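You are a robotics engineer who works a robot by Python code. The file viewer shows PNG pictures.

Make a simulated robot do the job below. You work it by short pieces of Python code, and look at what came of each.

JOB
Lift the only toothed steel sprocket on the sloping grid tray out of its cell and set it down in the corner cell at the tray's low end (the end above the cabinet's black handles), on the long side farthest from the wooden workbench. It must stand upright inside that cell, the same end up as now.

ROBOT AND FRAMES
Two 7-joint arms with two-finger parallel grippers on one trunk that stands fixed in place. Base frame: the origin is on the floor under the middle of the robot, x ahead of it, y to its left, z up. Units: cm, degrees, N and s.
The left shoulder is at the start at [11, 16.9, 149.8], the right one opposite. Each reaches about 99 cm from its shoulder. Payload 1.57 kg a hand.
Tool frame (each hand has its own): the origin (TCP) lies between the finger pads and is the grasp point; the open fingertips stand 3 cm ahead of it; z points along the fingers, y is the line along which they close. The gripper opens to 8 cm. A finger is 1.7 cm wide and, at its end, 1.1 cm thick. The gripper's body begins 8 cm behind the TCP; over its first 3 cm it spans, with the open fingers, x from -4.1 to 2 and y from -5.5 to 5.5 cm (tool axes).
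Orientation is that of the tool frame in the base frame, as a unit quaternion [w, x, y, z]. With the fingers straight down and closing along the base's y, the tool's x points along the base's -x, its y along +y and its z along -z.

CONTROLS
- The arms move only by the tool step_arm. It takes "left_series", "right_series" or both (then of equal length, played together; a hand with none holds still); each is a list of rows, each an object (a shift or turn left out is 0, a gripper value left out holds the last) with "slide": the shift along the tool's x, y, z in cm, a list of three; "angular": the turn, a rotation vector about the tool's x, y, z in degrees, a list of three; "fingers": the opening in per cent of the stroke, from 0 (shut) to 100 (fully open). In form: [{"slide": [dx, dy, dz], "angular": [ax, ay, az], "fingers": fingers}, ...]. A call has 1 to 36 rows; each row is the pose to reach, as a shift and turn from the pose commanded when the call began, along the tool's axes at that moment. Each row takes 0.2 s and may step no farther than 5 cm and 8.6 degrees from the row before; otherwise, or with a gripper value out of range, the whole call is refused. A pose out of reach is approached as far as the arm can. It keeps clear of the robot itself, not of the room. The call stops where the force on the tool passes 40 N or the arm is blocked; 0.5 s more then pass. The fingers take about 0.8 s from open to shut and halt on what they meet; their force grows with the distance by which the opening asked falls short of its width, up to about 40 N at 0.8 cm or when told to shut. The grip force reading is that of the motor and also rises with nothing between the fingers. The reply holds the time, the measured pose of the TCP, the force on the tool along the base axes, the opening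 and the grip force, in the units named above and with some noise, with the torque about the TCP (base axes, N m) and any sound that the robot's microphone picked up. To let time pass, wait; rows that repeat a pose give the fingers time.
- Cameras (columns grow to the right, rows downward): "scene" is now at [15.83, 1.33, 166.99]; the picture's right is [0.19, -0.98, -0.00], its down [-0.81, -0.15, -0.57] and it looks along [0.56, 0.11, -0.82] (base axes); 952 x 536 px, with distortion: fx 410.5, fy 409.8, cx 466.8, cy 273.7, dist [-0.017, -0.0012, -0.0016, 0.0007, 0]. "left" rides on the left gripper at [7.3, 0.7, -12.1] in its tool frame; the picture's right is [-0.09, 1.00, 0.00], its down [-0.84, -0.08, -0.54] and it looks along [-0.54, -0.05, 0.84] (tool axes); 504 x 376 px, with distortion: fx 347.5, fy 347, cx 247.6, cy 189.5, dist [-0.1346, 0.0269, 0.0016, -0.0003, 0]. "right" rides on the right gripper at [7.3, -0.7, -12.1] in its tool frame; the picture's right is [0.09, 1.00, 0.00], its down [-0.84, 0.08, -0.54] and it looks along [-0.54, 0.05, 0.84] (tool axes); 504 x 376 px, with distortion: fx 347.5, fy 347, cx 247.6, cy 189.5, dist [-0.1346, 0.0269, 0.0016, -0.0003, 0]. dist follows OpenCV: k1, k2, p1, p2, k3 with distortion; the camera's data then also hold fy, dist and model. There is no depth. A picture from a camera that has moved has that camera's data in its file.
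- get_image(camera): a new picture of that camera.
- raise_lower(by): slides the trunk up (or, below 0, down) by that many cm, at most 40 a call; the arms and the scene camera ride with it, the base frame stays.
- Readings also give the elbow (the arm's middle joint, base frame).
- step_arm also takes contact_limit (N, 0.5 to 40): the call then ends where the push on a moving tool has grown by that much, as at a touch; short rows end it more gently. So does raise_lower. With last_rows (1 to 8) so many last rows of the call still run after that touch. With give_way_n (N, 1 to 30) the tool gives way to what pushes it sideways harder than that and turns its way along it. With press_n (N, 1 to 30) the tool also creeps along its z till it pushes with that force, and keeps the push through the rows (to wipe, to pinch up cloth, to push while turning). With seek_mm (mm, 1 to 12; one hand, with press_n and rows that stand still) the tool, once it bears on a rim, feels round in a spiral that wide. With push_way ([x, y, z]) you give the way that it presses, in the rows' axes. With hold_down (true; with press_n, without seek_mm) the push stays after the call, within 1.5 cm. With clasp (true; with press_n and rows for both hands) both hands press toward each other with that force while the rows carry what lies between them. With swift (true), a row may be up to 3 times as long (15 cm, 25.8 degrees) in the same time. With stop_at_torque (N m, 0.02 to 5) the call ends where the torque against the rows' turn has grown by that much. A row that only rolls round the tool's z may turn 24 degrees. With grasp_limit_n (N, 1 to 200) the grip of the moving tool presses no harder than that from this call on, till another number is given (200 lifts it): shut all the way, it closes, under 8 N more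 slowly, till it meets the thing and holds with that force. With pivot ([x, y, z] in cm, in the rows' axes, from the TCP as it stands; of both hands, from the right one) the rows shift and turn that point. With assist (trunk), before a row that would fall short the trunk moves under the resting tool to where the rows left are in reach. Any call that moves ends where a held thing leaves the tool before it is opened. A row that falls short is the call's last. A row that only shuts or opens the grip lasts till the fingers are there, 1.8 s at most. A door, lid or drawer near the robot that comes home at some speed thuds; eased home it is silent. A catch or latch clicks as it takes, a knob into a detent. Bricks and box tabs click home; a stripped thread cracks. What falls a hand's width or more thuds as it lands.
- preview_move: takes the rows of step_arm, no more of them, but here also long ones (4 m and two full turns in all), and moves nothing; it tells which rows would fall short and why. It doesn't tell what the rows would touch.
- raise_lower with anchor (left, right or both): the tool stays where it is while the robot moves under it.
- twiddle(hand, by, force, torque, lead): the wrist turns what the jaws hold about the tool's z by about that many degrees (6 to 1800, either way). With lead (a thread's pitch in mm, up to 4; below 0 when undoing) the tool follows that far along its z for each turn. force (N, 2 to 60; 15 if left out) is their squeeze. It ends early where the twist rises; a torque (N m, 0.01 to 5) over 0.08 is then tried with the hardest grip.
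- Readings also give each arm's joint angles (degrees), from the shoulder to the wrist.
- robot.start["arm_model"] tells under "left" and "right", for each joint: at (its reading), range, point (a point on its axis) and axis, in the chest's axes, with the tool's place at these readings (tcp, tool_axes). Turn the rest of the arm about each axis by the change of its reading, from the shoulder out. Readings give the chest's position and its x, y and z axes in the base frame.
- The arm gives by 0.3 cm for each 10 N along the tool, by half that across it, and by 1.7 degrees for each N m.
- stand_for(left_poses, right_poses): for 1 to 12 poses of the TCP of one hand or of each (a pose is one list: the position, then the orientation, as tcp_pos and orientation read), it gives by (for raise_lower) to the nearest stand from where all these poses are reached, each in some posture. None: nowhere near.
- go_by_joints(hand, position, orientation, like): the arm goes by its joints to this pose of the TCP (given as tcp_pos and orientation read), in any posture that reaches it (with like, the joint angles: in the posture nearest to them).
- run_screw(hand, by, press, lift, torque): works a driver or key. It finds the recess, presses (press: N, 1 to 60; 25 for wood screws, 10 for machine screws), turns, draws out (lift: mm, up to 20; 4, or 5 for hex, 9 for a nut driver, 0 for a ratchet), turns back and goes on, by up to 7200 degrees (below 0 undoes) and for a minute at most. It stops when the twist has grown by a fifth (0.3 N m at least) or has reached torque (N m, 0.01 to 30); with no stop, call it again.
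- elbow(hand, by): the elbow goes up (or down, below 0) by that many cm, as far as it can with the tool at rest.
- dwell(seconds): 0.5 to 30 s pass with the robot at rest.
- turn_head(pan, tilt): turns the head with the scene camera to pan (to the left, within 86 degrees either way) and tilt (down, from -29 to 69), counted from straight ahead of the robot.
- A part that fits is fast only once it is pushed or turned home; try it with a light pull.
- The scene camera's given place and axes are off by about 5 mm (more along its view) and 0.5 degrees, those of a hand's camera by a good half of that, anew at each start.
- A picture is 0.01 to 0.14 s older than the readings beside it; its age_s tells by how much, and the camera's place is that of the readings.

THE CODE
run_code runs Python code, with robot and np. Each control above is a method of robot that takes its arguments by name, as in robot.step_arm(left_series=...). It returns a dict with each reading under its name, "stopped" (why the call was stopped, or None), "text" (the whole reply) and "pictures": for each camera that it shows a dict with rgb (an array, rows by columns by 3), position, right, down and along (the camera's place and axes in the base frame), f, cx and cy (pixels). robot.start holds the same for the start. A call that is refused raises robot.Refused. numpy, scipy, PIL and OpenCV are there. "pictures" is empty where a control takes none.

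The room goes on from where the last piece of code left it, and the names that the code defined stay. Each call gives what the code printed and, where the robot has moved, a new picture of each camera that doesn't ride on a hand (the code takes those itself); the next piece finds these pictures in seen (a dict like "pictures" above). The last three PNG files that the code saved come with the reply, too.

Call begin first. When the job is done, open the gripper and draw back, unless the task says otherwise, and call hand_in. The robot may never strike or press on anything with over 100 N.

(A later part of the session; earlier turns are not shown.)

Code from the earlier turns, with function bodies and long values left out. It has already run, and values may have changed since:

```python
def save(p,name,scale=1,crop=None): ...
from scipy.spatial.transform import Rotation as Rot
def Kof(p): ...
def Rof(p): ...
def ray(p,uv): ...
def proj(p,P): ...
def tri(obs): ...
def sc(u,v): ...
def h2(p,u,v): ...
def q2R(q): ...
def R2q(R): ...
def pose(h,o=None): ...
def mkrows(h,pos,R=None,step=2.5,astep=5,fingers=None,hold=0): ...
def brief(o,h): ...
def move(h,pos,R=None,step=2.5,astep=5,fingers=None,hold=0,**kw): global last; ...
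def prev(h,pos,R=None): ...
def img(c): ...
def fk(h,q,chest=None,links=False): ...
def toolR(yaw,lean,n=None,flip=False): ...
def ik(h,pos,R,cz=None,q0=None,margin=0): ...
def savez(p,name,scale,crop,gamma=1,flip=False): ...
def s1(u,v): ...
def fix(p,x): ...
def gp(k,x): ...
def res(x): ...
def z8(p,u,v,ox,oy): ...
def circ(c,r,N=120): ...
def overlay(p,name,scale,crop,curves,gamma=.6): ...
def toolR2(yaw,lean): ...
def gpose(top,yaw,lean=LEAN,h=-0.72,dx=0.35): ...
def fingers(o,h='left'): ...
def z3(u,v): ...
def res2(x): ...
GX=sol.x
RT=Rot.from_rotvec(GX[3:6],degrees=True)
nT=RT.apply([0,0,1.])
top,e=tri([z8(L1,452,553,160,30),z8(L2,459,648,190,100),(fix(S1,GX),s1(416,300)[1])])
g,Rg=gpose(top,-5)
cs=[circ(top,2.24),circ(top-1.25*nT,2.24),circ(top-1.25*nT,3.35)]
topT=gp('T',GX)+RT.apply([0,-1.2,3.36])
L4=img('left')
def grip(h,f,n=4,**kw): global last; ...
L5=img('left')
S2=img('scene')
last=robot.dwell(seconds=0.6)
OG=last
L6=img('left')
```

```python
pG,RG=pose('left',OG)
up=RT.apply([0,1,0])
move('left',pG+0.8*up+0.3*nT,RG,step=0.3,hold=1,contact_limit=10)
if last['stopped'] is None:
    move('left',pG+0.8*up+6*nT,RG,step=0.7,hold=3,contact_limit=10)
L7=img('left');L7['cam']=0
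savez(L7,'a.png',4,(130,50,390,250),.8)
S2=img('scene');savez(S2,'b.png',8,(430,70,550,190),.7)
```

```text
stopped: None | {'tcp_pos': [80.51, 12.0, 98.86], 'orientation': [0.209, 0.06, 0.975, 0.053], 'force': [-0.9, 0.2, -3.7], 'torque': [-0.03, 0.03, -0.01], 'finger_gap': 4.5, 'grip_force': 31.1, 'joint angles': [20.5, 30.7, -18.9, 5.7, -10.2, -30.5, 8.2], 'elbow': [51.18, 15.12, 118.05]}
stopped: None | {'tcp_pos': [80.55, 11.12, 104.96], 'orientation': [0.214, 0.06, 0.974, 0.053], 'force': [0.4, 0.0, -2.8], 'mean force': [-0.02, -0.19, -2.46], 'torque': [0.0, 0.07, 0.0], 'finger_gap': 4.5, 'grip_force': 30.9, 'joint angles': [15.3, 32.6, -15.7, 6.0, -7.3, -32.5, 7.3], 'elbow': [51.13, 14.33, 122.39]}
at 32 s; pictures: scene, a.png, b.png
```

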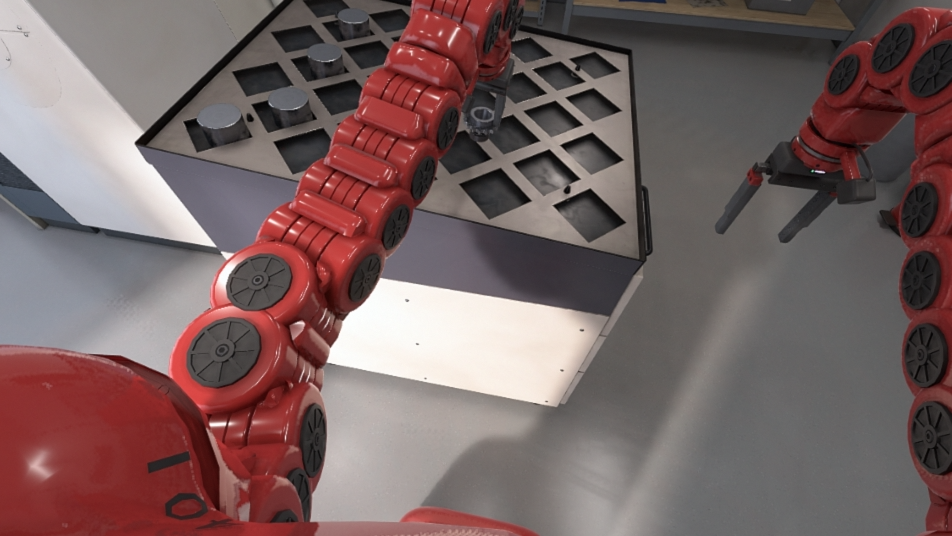

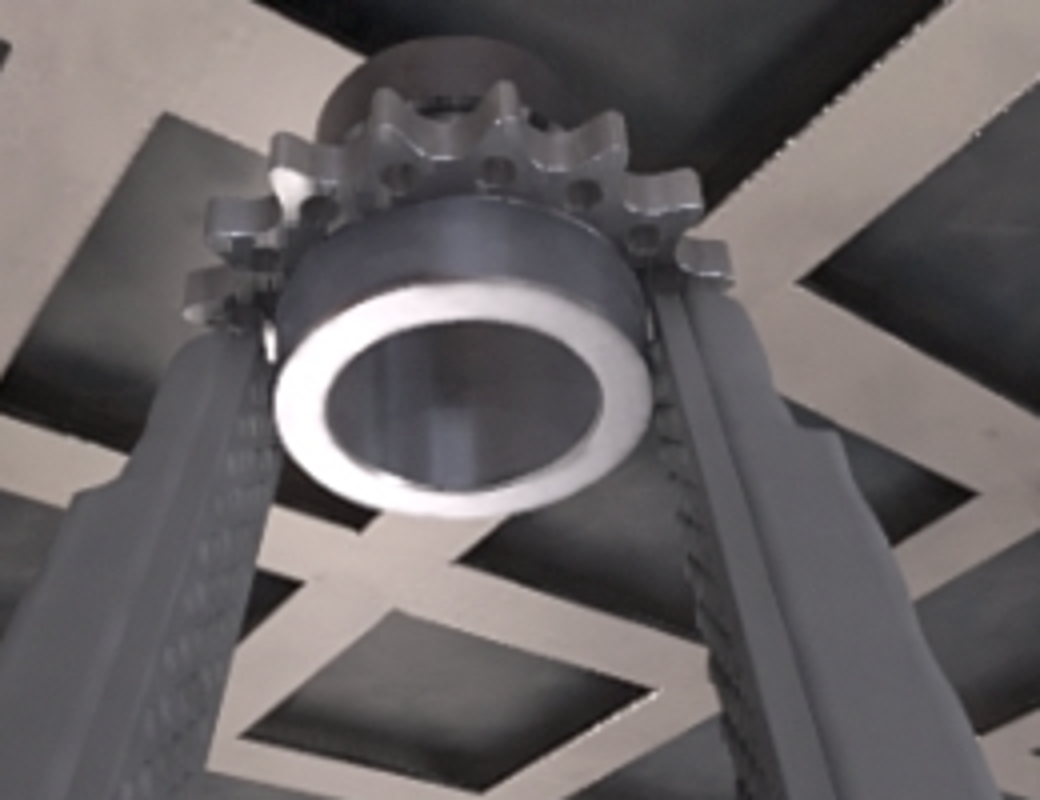

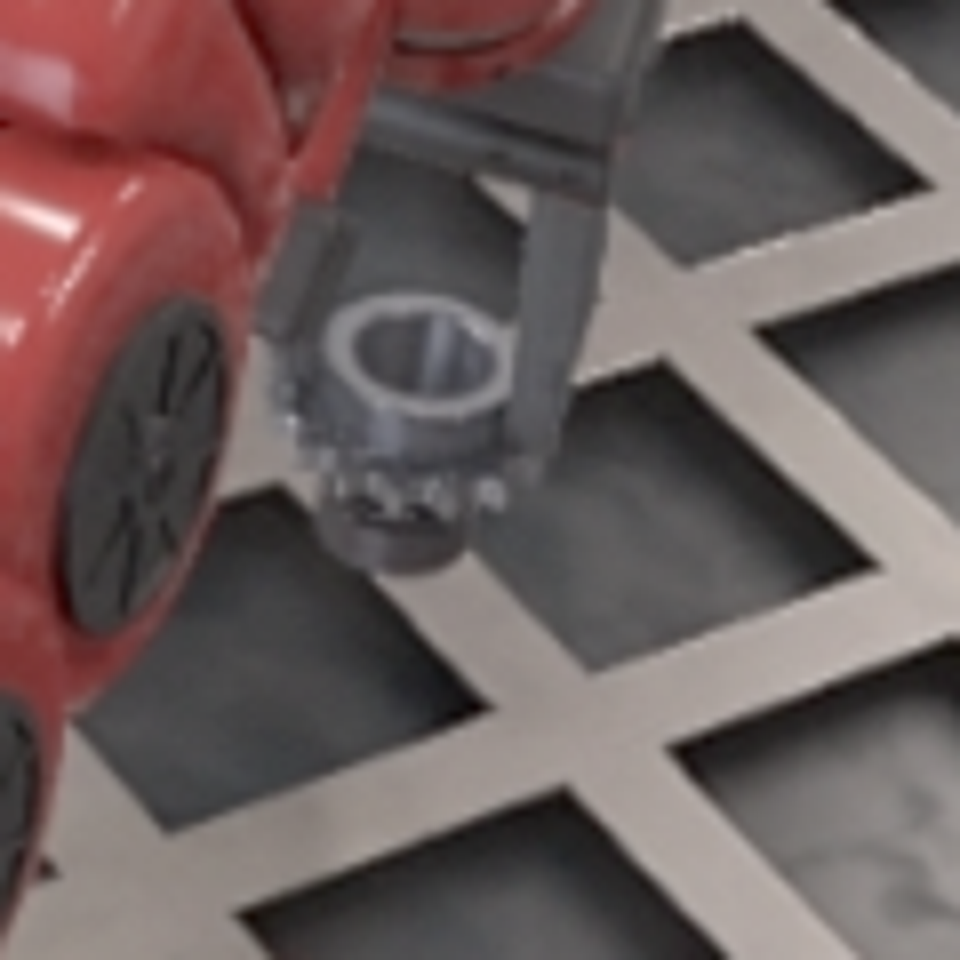

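```python
dR=Rot.from_rotvec(nT*-12,degrees=True)
topT=gp('T',GX)+RT.apply([0,-1.0,3.36])
pT=topT+dR.apply(pG-top);RTg=dR*RG
print(pT)
prev('left',pT+6*nT,RTg)
move('left',pT+6*nT,RTg,step=1.0,hold=3,contact_limit=10)
print(pT+6*nT,(pose('left')[1].inv()*RTg).as_rotvec(degrees=True))
L8=img('left');L8['cam']=0
sq=np.array([gp('T'+k,GX) for k in 'nlfrn']);sq=np.concatenate([np.linspace(sq[i],sq[i+1],10) for i in range(4)])
overlay(L8,'a.png',2,(0,0,504,376),[sq,circ(topT-4.5*nT,1.9)],.8)
S2=img('scene');S2['cam']=1;overlay(S2,'b.png',6,(520,110,680,270),[sq,circ(topT-4.5*nT,1.9)],.7)
```

```text
[ 71.6319845  -12.36596741  95.64887096]
every row is in reach
stopped: None | {'tcp_pos': [71.54, -13.43, 101.67], 'orientation': [0.204, 0.161, 0.965, 0.028], 'force': [0.0, -0.6, -3.6], 'mean force': [0.06, 0.07, -2.68], 'torque': [0.02, 0.01, 0.0], 'finger_gap': 4.5, 'grip_force': 30.5, 'joint angles': [0.6, 32.5, -21.6, 4.8, -10.6, -32.1, 21.4], 'elbow': [46.56, -0.4, 121.26]}
[ 71.64764793 -13.12631018 101.6004786 ] [0.06376858 0.19497885 0.0267417 ]
at 43 s; pictures: scene, a.png, b.png
```

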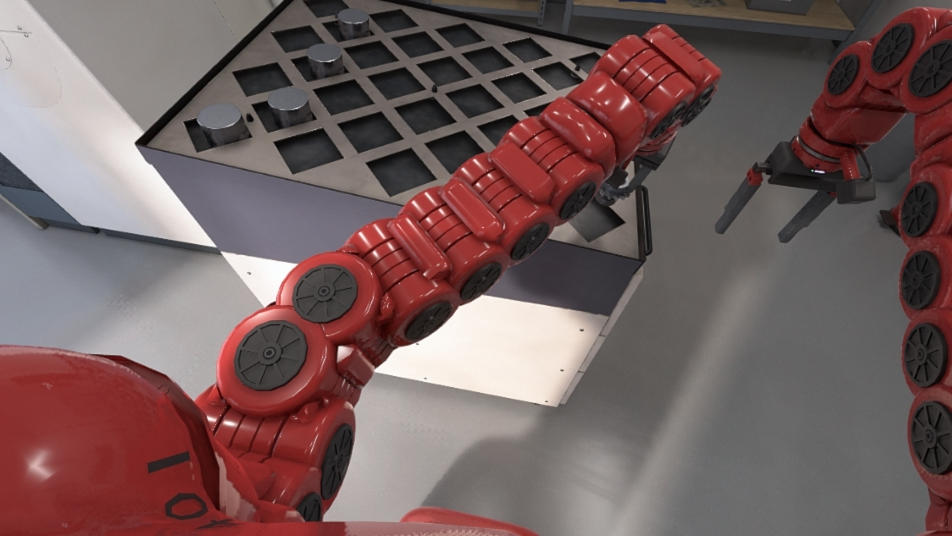

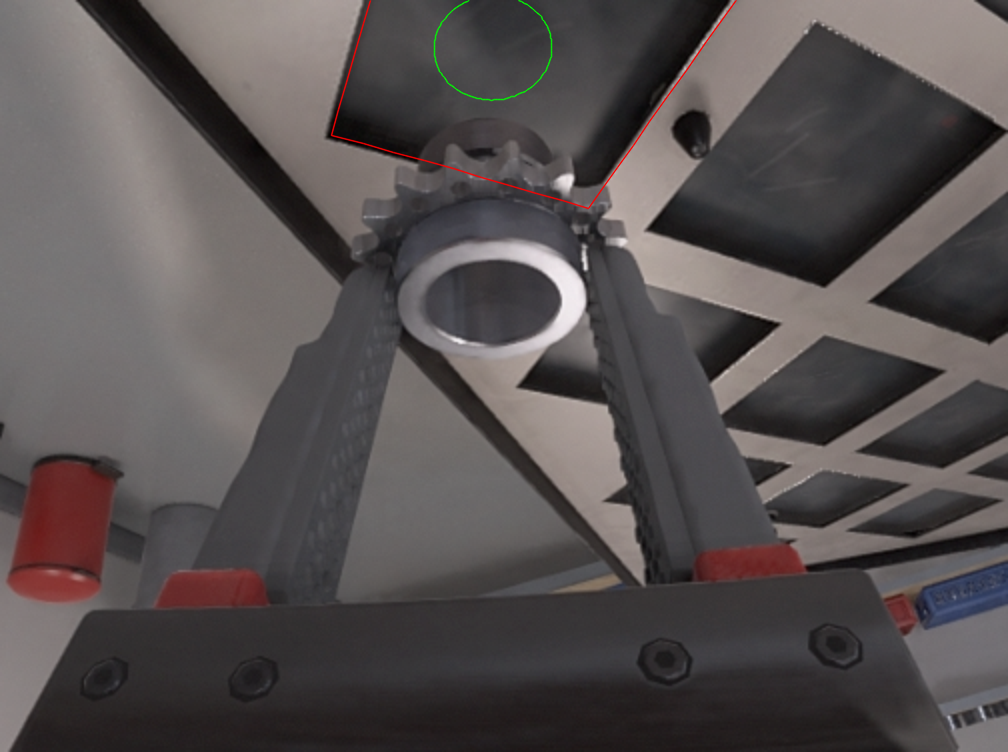

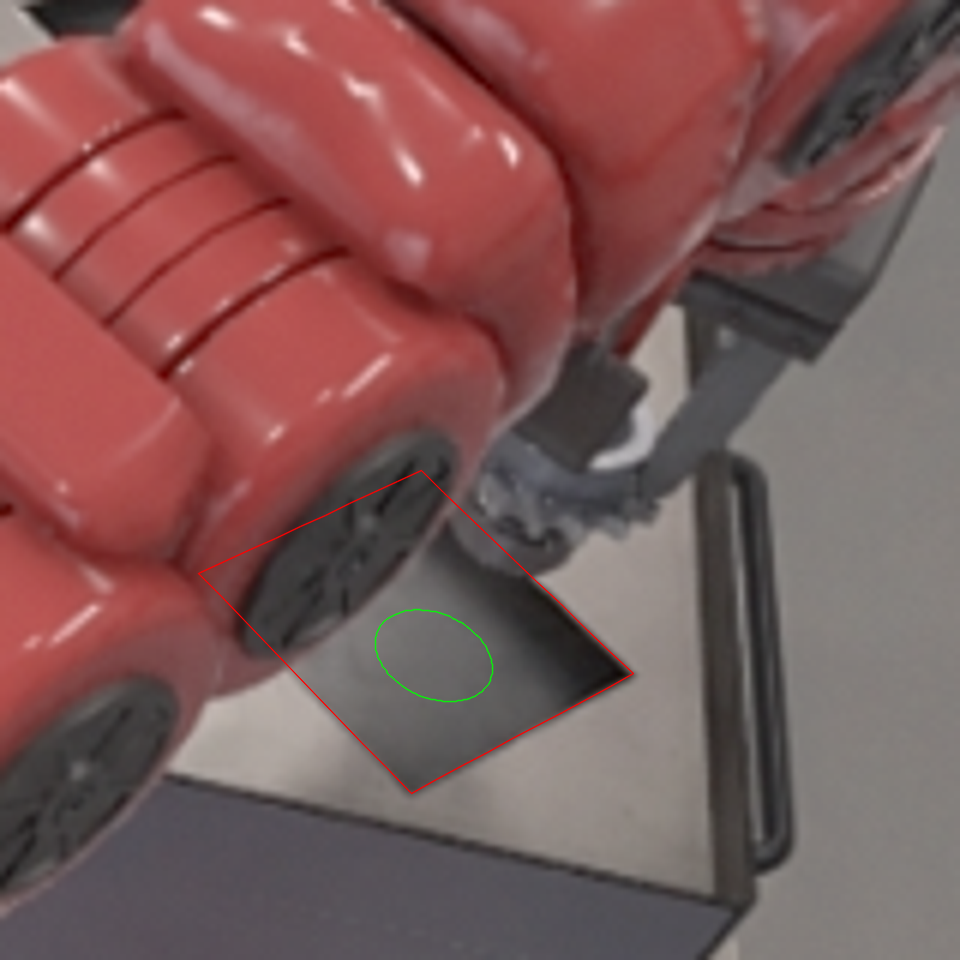

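```python
move('left',pT+0.8*nT,RTg,step=0.6,hold=3,contact_limit=4)
print((pose('left')[0]-pT)@nT)
if last['stopped'] is None:
    move('left',pT-0.5*nT,RTg,step=0.08,hold=1,contact_limit=3)
last=robot.dwell(seconds=0.8);brief(last,'left')
print((pose('left')[0]-pT)@nT,(pose('left')[1].inv()*RTg).as_rotvec(degrees=True))
L9=img('left');L9['cam']=0
overlay(L9,'a.png',2,(0,0,504,376),[sq,circ(topT-4.5*nT,1.9)],.8)
savez(L9,'b.png',4,(130,50,390,250),.8)
```

```text
stopped: None | {'tcp_pos': [71.59, -12.29, 96.47], 'orientation': [0.199, 0.161, 0.966, 0.026], 'force': [-0.9, -0.1, -2.3], 'mean force': [-0.19, 0.17, -2.3], 'torque': [0.02, 0.04, 0.0], 'finger_gap': 4.5, 'grip_force': 31.1, 'joint angles': [5.2, 30.2, -24.3, 4.9, -14.7, -30.6, 21.7], 'elbow': [46.75, 0.48, 117.68]}
0.8047698331675854
stopped: stopped in row 13 (left hand): the force on the tool changed by as much as was asked; the commanded pose now lies on the row's line, as far along as the tool got | {'tcp_pos': [71.79, -12.3, 95.7], 'orientation': [0.202, 0.161, 0.966, 0.027], 'force': [0.2, -0.2, -1.7], 'torque': [0.02, -0.02, 0.01], 'finger_gap': 4.5, 'grip_force': 31.2, 'joint angles': [5.4, 30.1, -24.5, 4.6, -15.5, -30.1, 22.1], 'elbow': [46.43, 0.39, 117.22]}
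stopped: None | {'tcp_pos': [71.8, -12.3, 95.7], 'orientation': [0.202, 0.161, 0.966, 0.028], 'force': [-0.1, -0.3, -1.6], 'mean force': [0.06, 0.07, -1.82], 'torque': [0.0, 0.02, -0.02], 'finger_gap': 4.5, 'grip_force': 30.9, 'joint angles': [5.4, 30.1, -24.5, 4.6, -15.4, -30.1, 22.1], 'elbow': [46.43, 0.39, 117.22]}
0.042795643676414634 [ 0.02358811 -0.04951789  0.03884028]
at 51 s; pictures: scene, a.png, b.png
```

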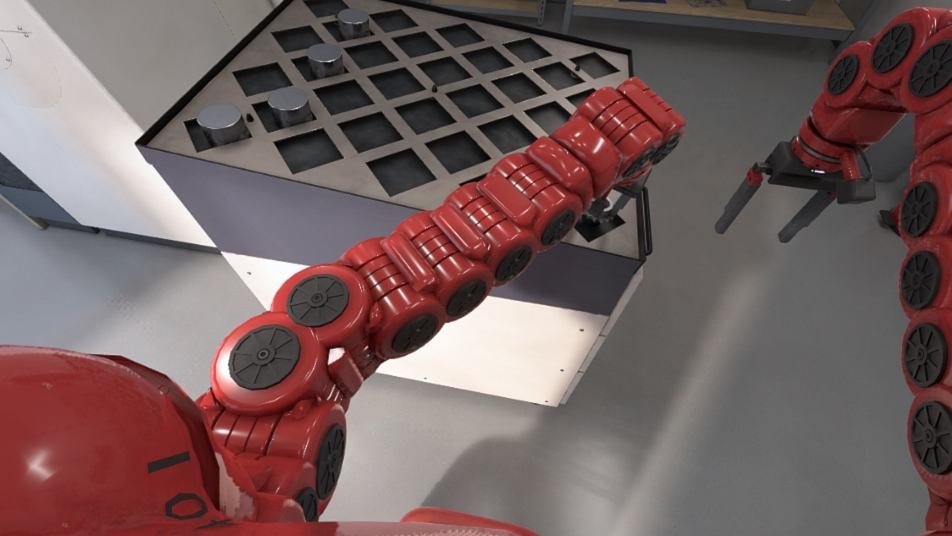

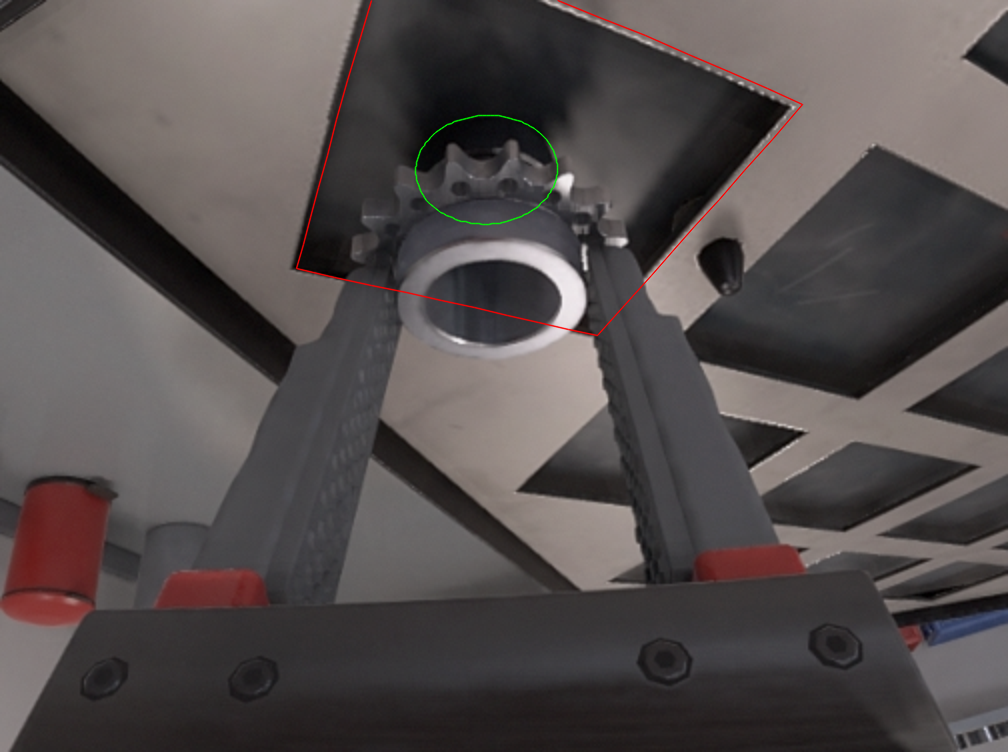

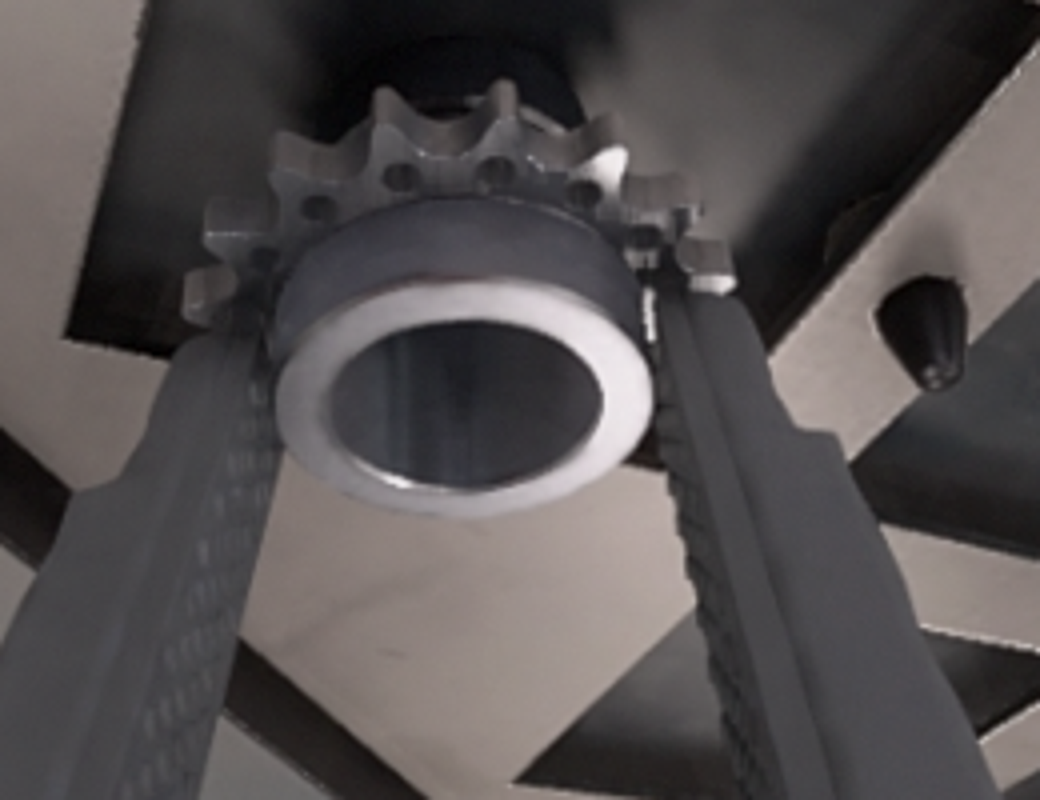

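```python
p,R=pose('left')
move('left',p-0.1*nT,R,step=0.05,hold=3)
last=robot.step_arm(left_series=[{'fingers':f} for f in [56,58,60,63,66,70,74,78,78,78]]);brief(last,'left')
last=robot.dwell(seconds=1.5);brief(last,'left')
L10=img('left');L10['cam']=0
savez(L10,'b.png',4,(130,50,390,250),.8)
```

```text
stopped: None | {'tcp_pos': [71.77, -12.44, 95.76], 'orientation': [0.203, 0.161, 0.965, 0.028], 'force': [0.7, 0.2, 0.5], 'mean force': [0.13, 0.67, 0.14], 'torque': [0.0, -0.02, -0.05], 'finger_gap': 4.5, 'grip_force': 30.9, 'joint angles': [5.5, 30.0, -24.6, 4.6, -15.7, -30.1, 22.3], 'elbow': [46.23, 0.68, 117.0]}
stopped: None | {'tcp_pos': [71.69, -12.35, 95.75], 'orientation': [0.202, 0.16, 0.966, 0.027], 'force': [-0.2, -1.1, -0.8], 'mean force': [0.24, 0.21, 0.0], 'torque': [0.01, 0.04, 0.0], 'finger_gap': 6.21, 'grip_force': 0.1, 'joint angles': [5.4, 30.0, -24.5, 4.7, -15.4, -30.1, 22.2], 'elbow': [46.66, 0.74, 116.95]}
stopped: None | {'tcp_pos': [71.69, -12.35, 95.76], 'orientation': [0.202, 0.16, 0.966, 0.027], 'force': [0.2, -0.1, 1.1], 'mean force': [-0.09, 0.08, -0.04], 'torque': [0.01, 0.02, 0.02], 'finger_gap': 6.21, 'grip_force': 0.1, 'joint angles': [5.4, 30.0, -24.5, 4.7, -15.4, -30.1, 22.2], 'elbow': [46.66, 0.74, 116.95]}
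at 56 s; pictures: scene, b.png
```

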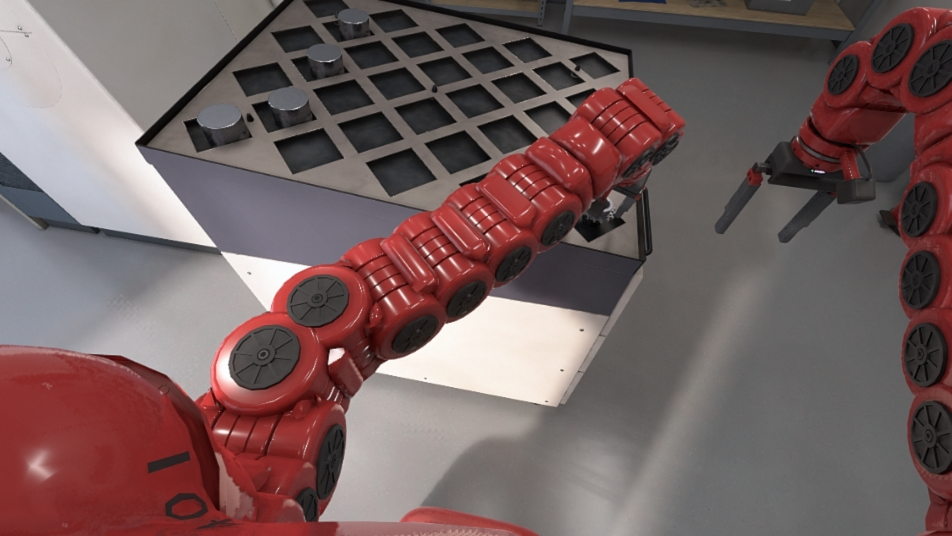

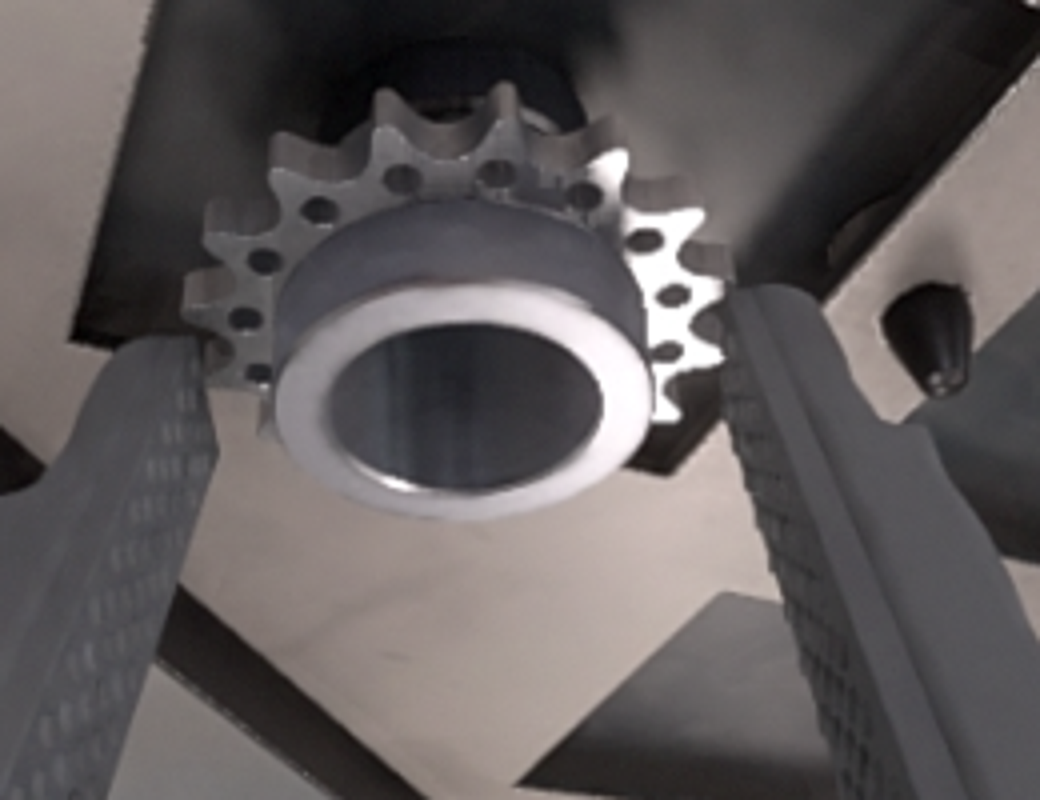

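```python
p,R=pose('left')
move('left',p+4*nT,R,step=0.8,contact_limit=5)
move('left',p+9*nT,R,step=1.5,fingers=100)
prev('left',[73,16,113],toolR(0,25))
move('left',[73,16,113],toolR(0,25),step=2.5)
S3=img('scene');S3['cam']=1
last=robot.dwell(seconds=8)
S4=img('scene');S4['cam']=1
savez(S3,'a.png',8,(540,165,660,265),.8)
overlay(S4,'b.png',8,(540,165,660,265),[sq,circ(topT,2.24),circ(topT-4.5*nT,1.9)],.8)
print(last['text'])
```

```text
stopped: None | {'tcp_pos': [71.73, -12.78, 99.64], 'orientation': [0.202, 0.16, 0.966, 0.027], 'force': [0.1, -0.5, 0.7], 'torque': [-0.02, -0.01, 0.03], 'finger_gap': 6.21, 'grip_force': 0.1, 'joint angles': [2.6, 31.4, -22.7, 5.1, -12.3, -31.7, 21.4], 'elbow': [46.33, 0.23, 119.62]}
stopped: None | {'tcp_pos': [71.69, -13.47, 104.78], 'orientation': [0.201, 0.16, 0.966, 0.027], 'force': [0.8, 0.1, 0.1], 'torque': [-0.05, 0.03, 0.01], 'finger_gap': 8.01, 'grip_force': 0.1, 'joint angles': [-5.8, 33.1, -17.2, 5.8, -9.4, -34.0, 18.4], 'elbow': [46.46, -1.32, 122.72]}
every row is in reach
stopped: None | {'tcp_pos': [72.88, 15.78, 112.96], 'orientation': [0.219, 0.014, 0.974, 0.063], 'force': [0.6, 0.6, -0.4], 'torque': [0.0, -0.01, -0.01], 'finger_gap': 8.01, 'grip_force': 0.0, 'joint angles': [39.4, 34.4, -28.5, 11.2, -3.7, -39.9, 14.9], 'elbow': [46.7, 19.09, 125.36]}
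clock: 71.1
left_tcp_pos: [72.88, 15.78, 112.97]
left_orientation: [0.219, 0.014, 0.974, 0.063]
left_force: [0.2, -0.2, 0.4]
left_mean force: [-0.08, -0.06, 0.07]
left_torque: [-0.03, 0.0, 0.02]
left_finger_gap: 8.01
left_grip_force: 0.1
left_joint angles: [39.4, 34.4, -28.5, 11.2, -3.8, -39.9, 14.9]
left_elbow: [46.7, 19.09, 125.36]
right_tcp_pos: [63.31, -32.86, 103.45]
right_orientation: [-0.001, 0.0, 1.0, 0.001]
right_force: [0.0, 0.2, 0.5]
right_mean force: [-0.05, -0.03, -0.02]
right_torque: [0.02, 0.03, -0.01]
right_finger_gap: 7.98
right_grip_force: 0.0
right_joint angles: [64.1, 37.5, -29.0, 4.3, 21.5, -39.2, 2.2]
right_elbow: [43.49, -33.8, 125.69]
trunk travel left (down, up): [-60.4, 28.6]
chest position: [0.24, -0.03, 120.41]
chest axes: [[1.0, 0.0, -0.0033], [0.0, 1.0, 0.0005], [0.0033, -0.0005, 1.0]]
head pan, tilt: [10.8, 55.0]
at 71 s; pictures: scene, a.png, b.png
```

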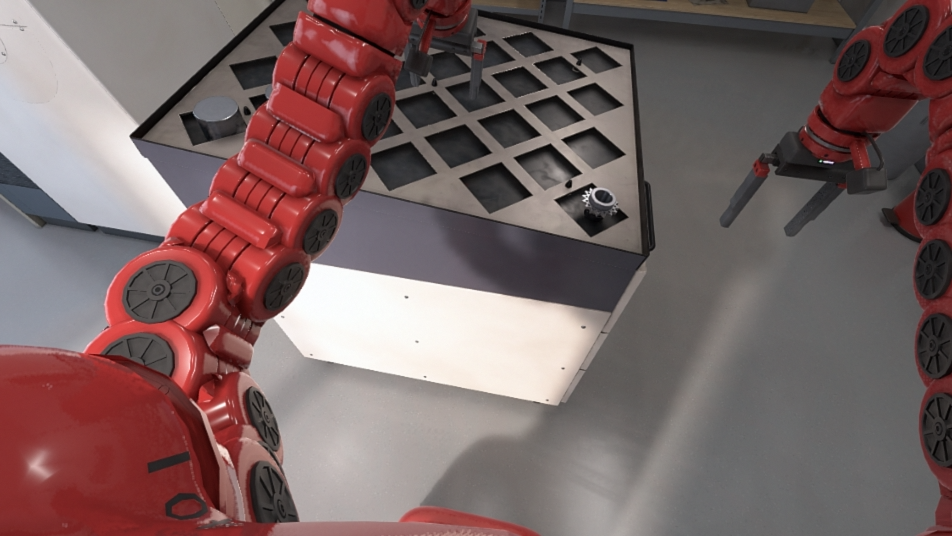

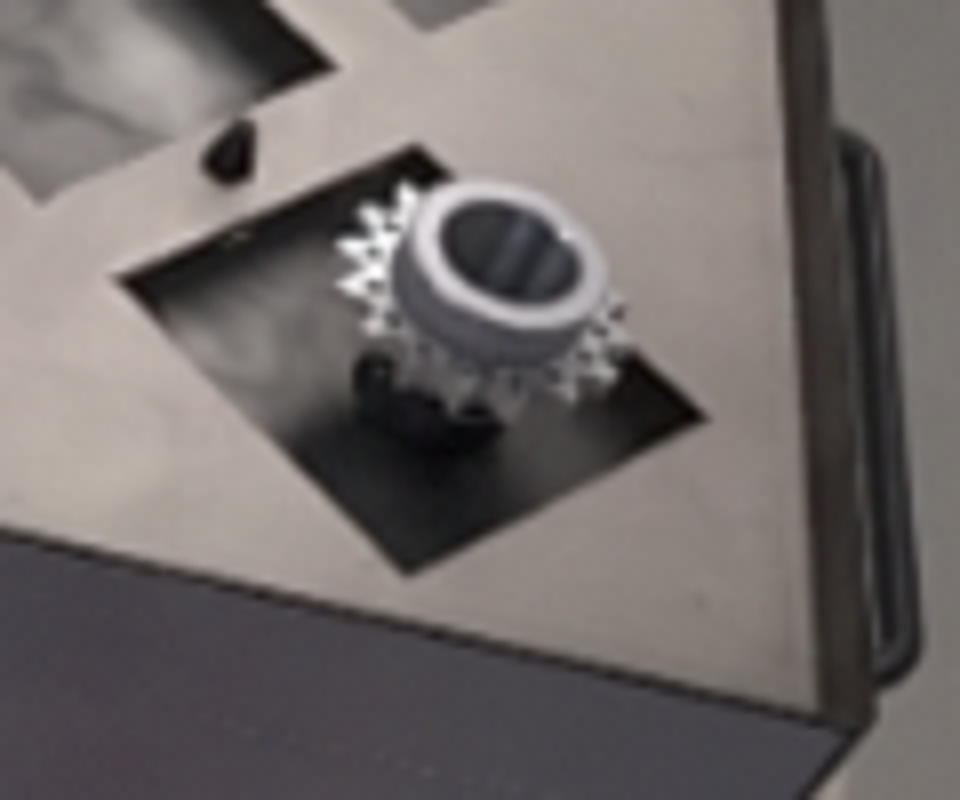

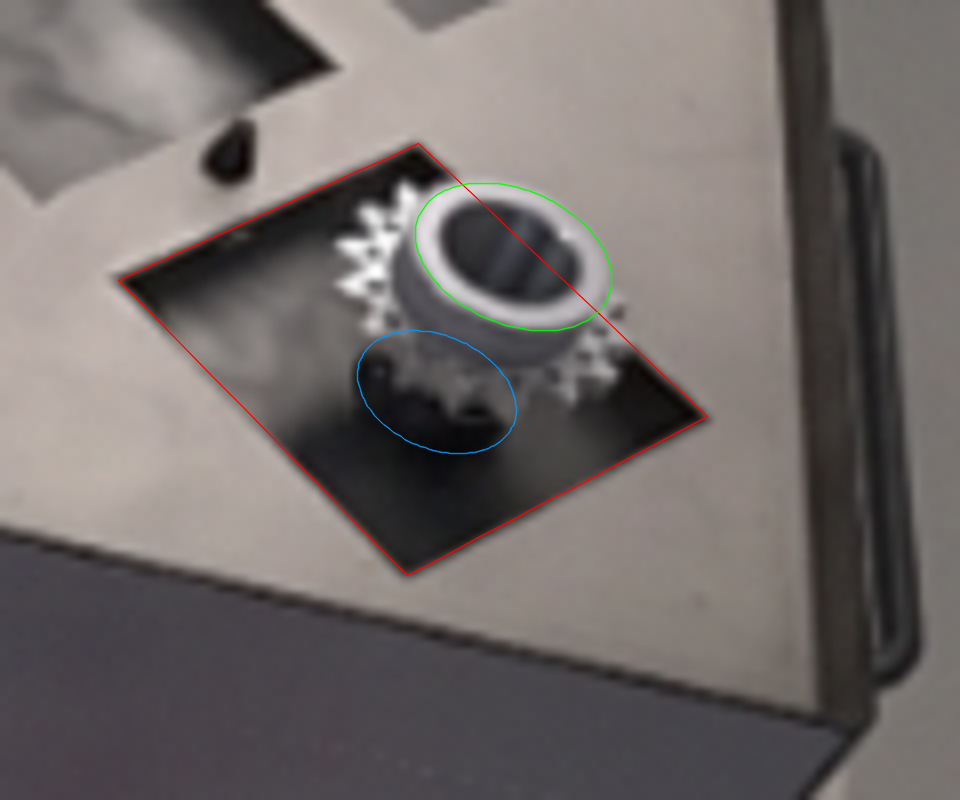

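Request:
hand_in()

```text
Handed in.
```

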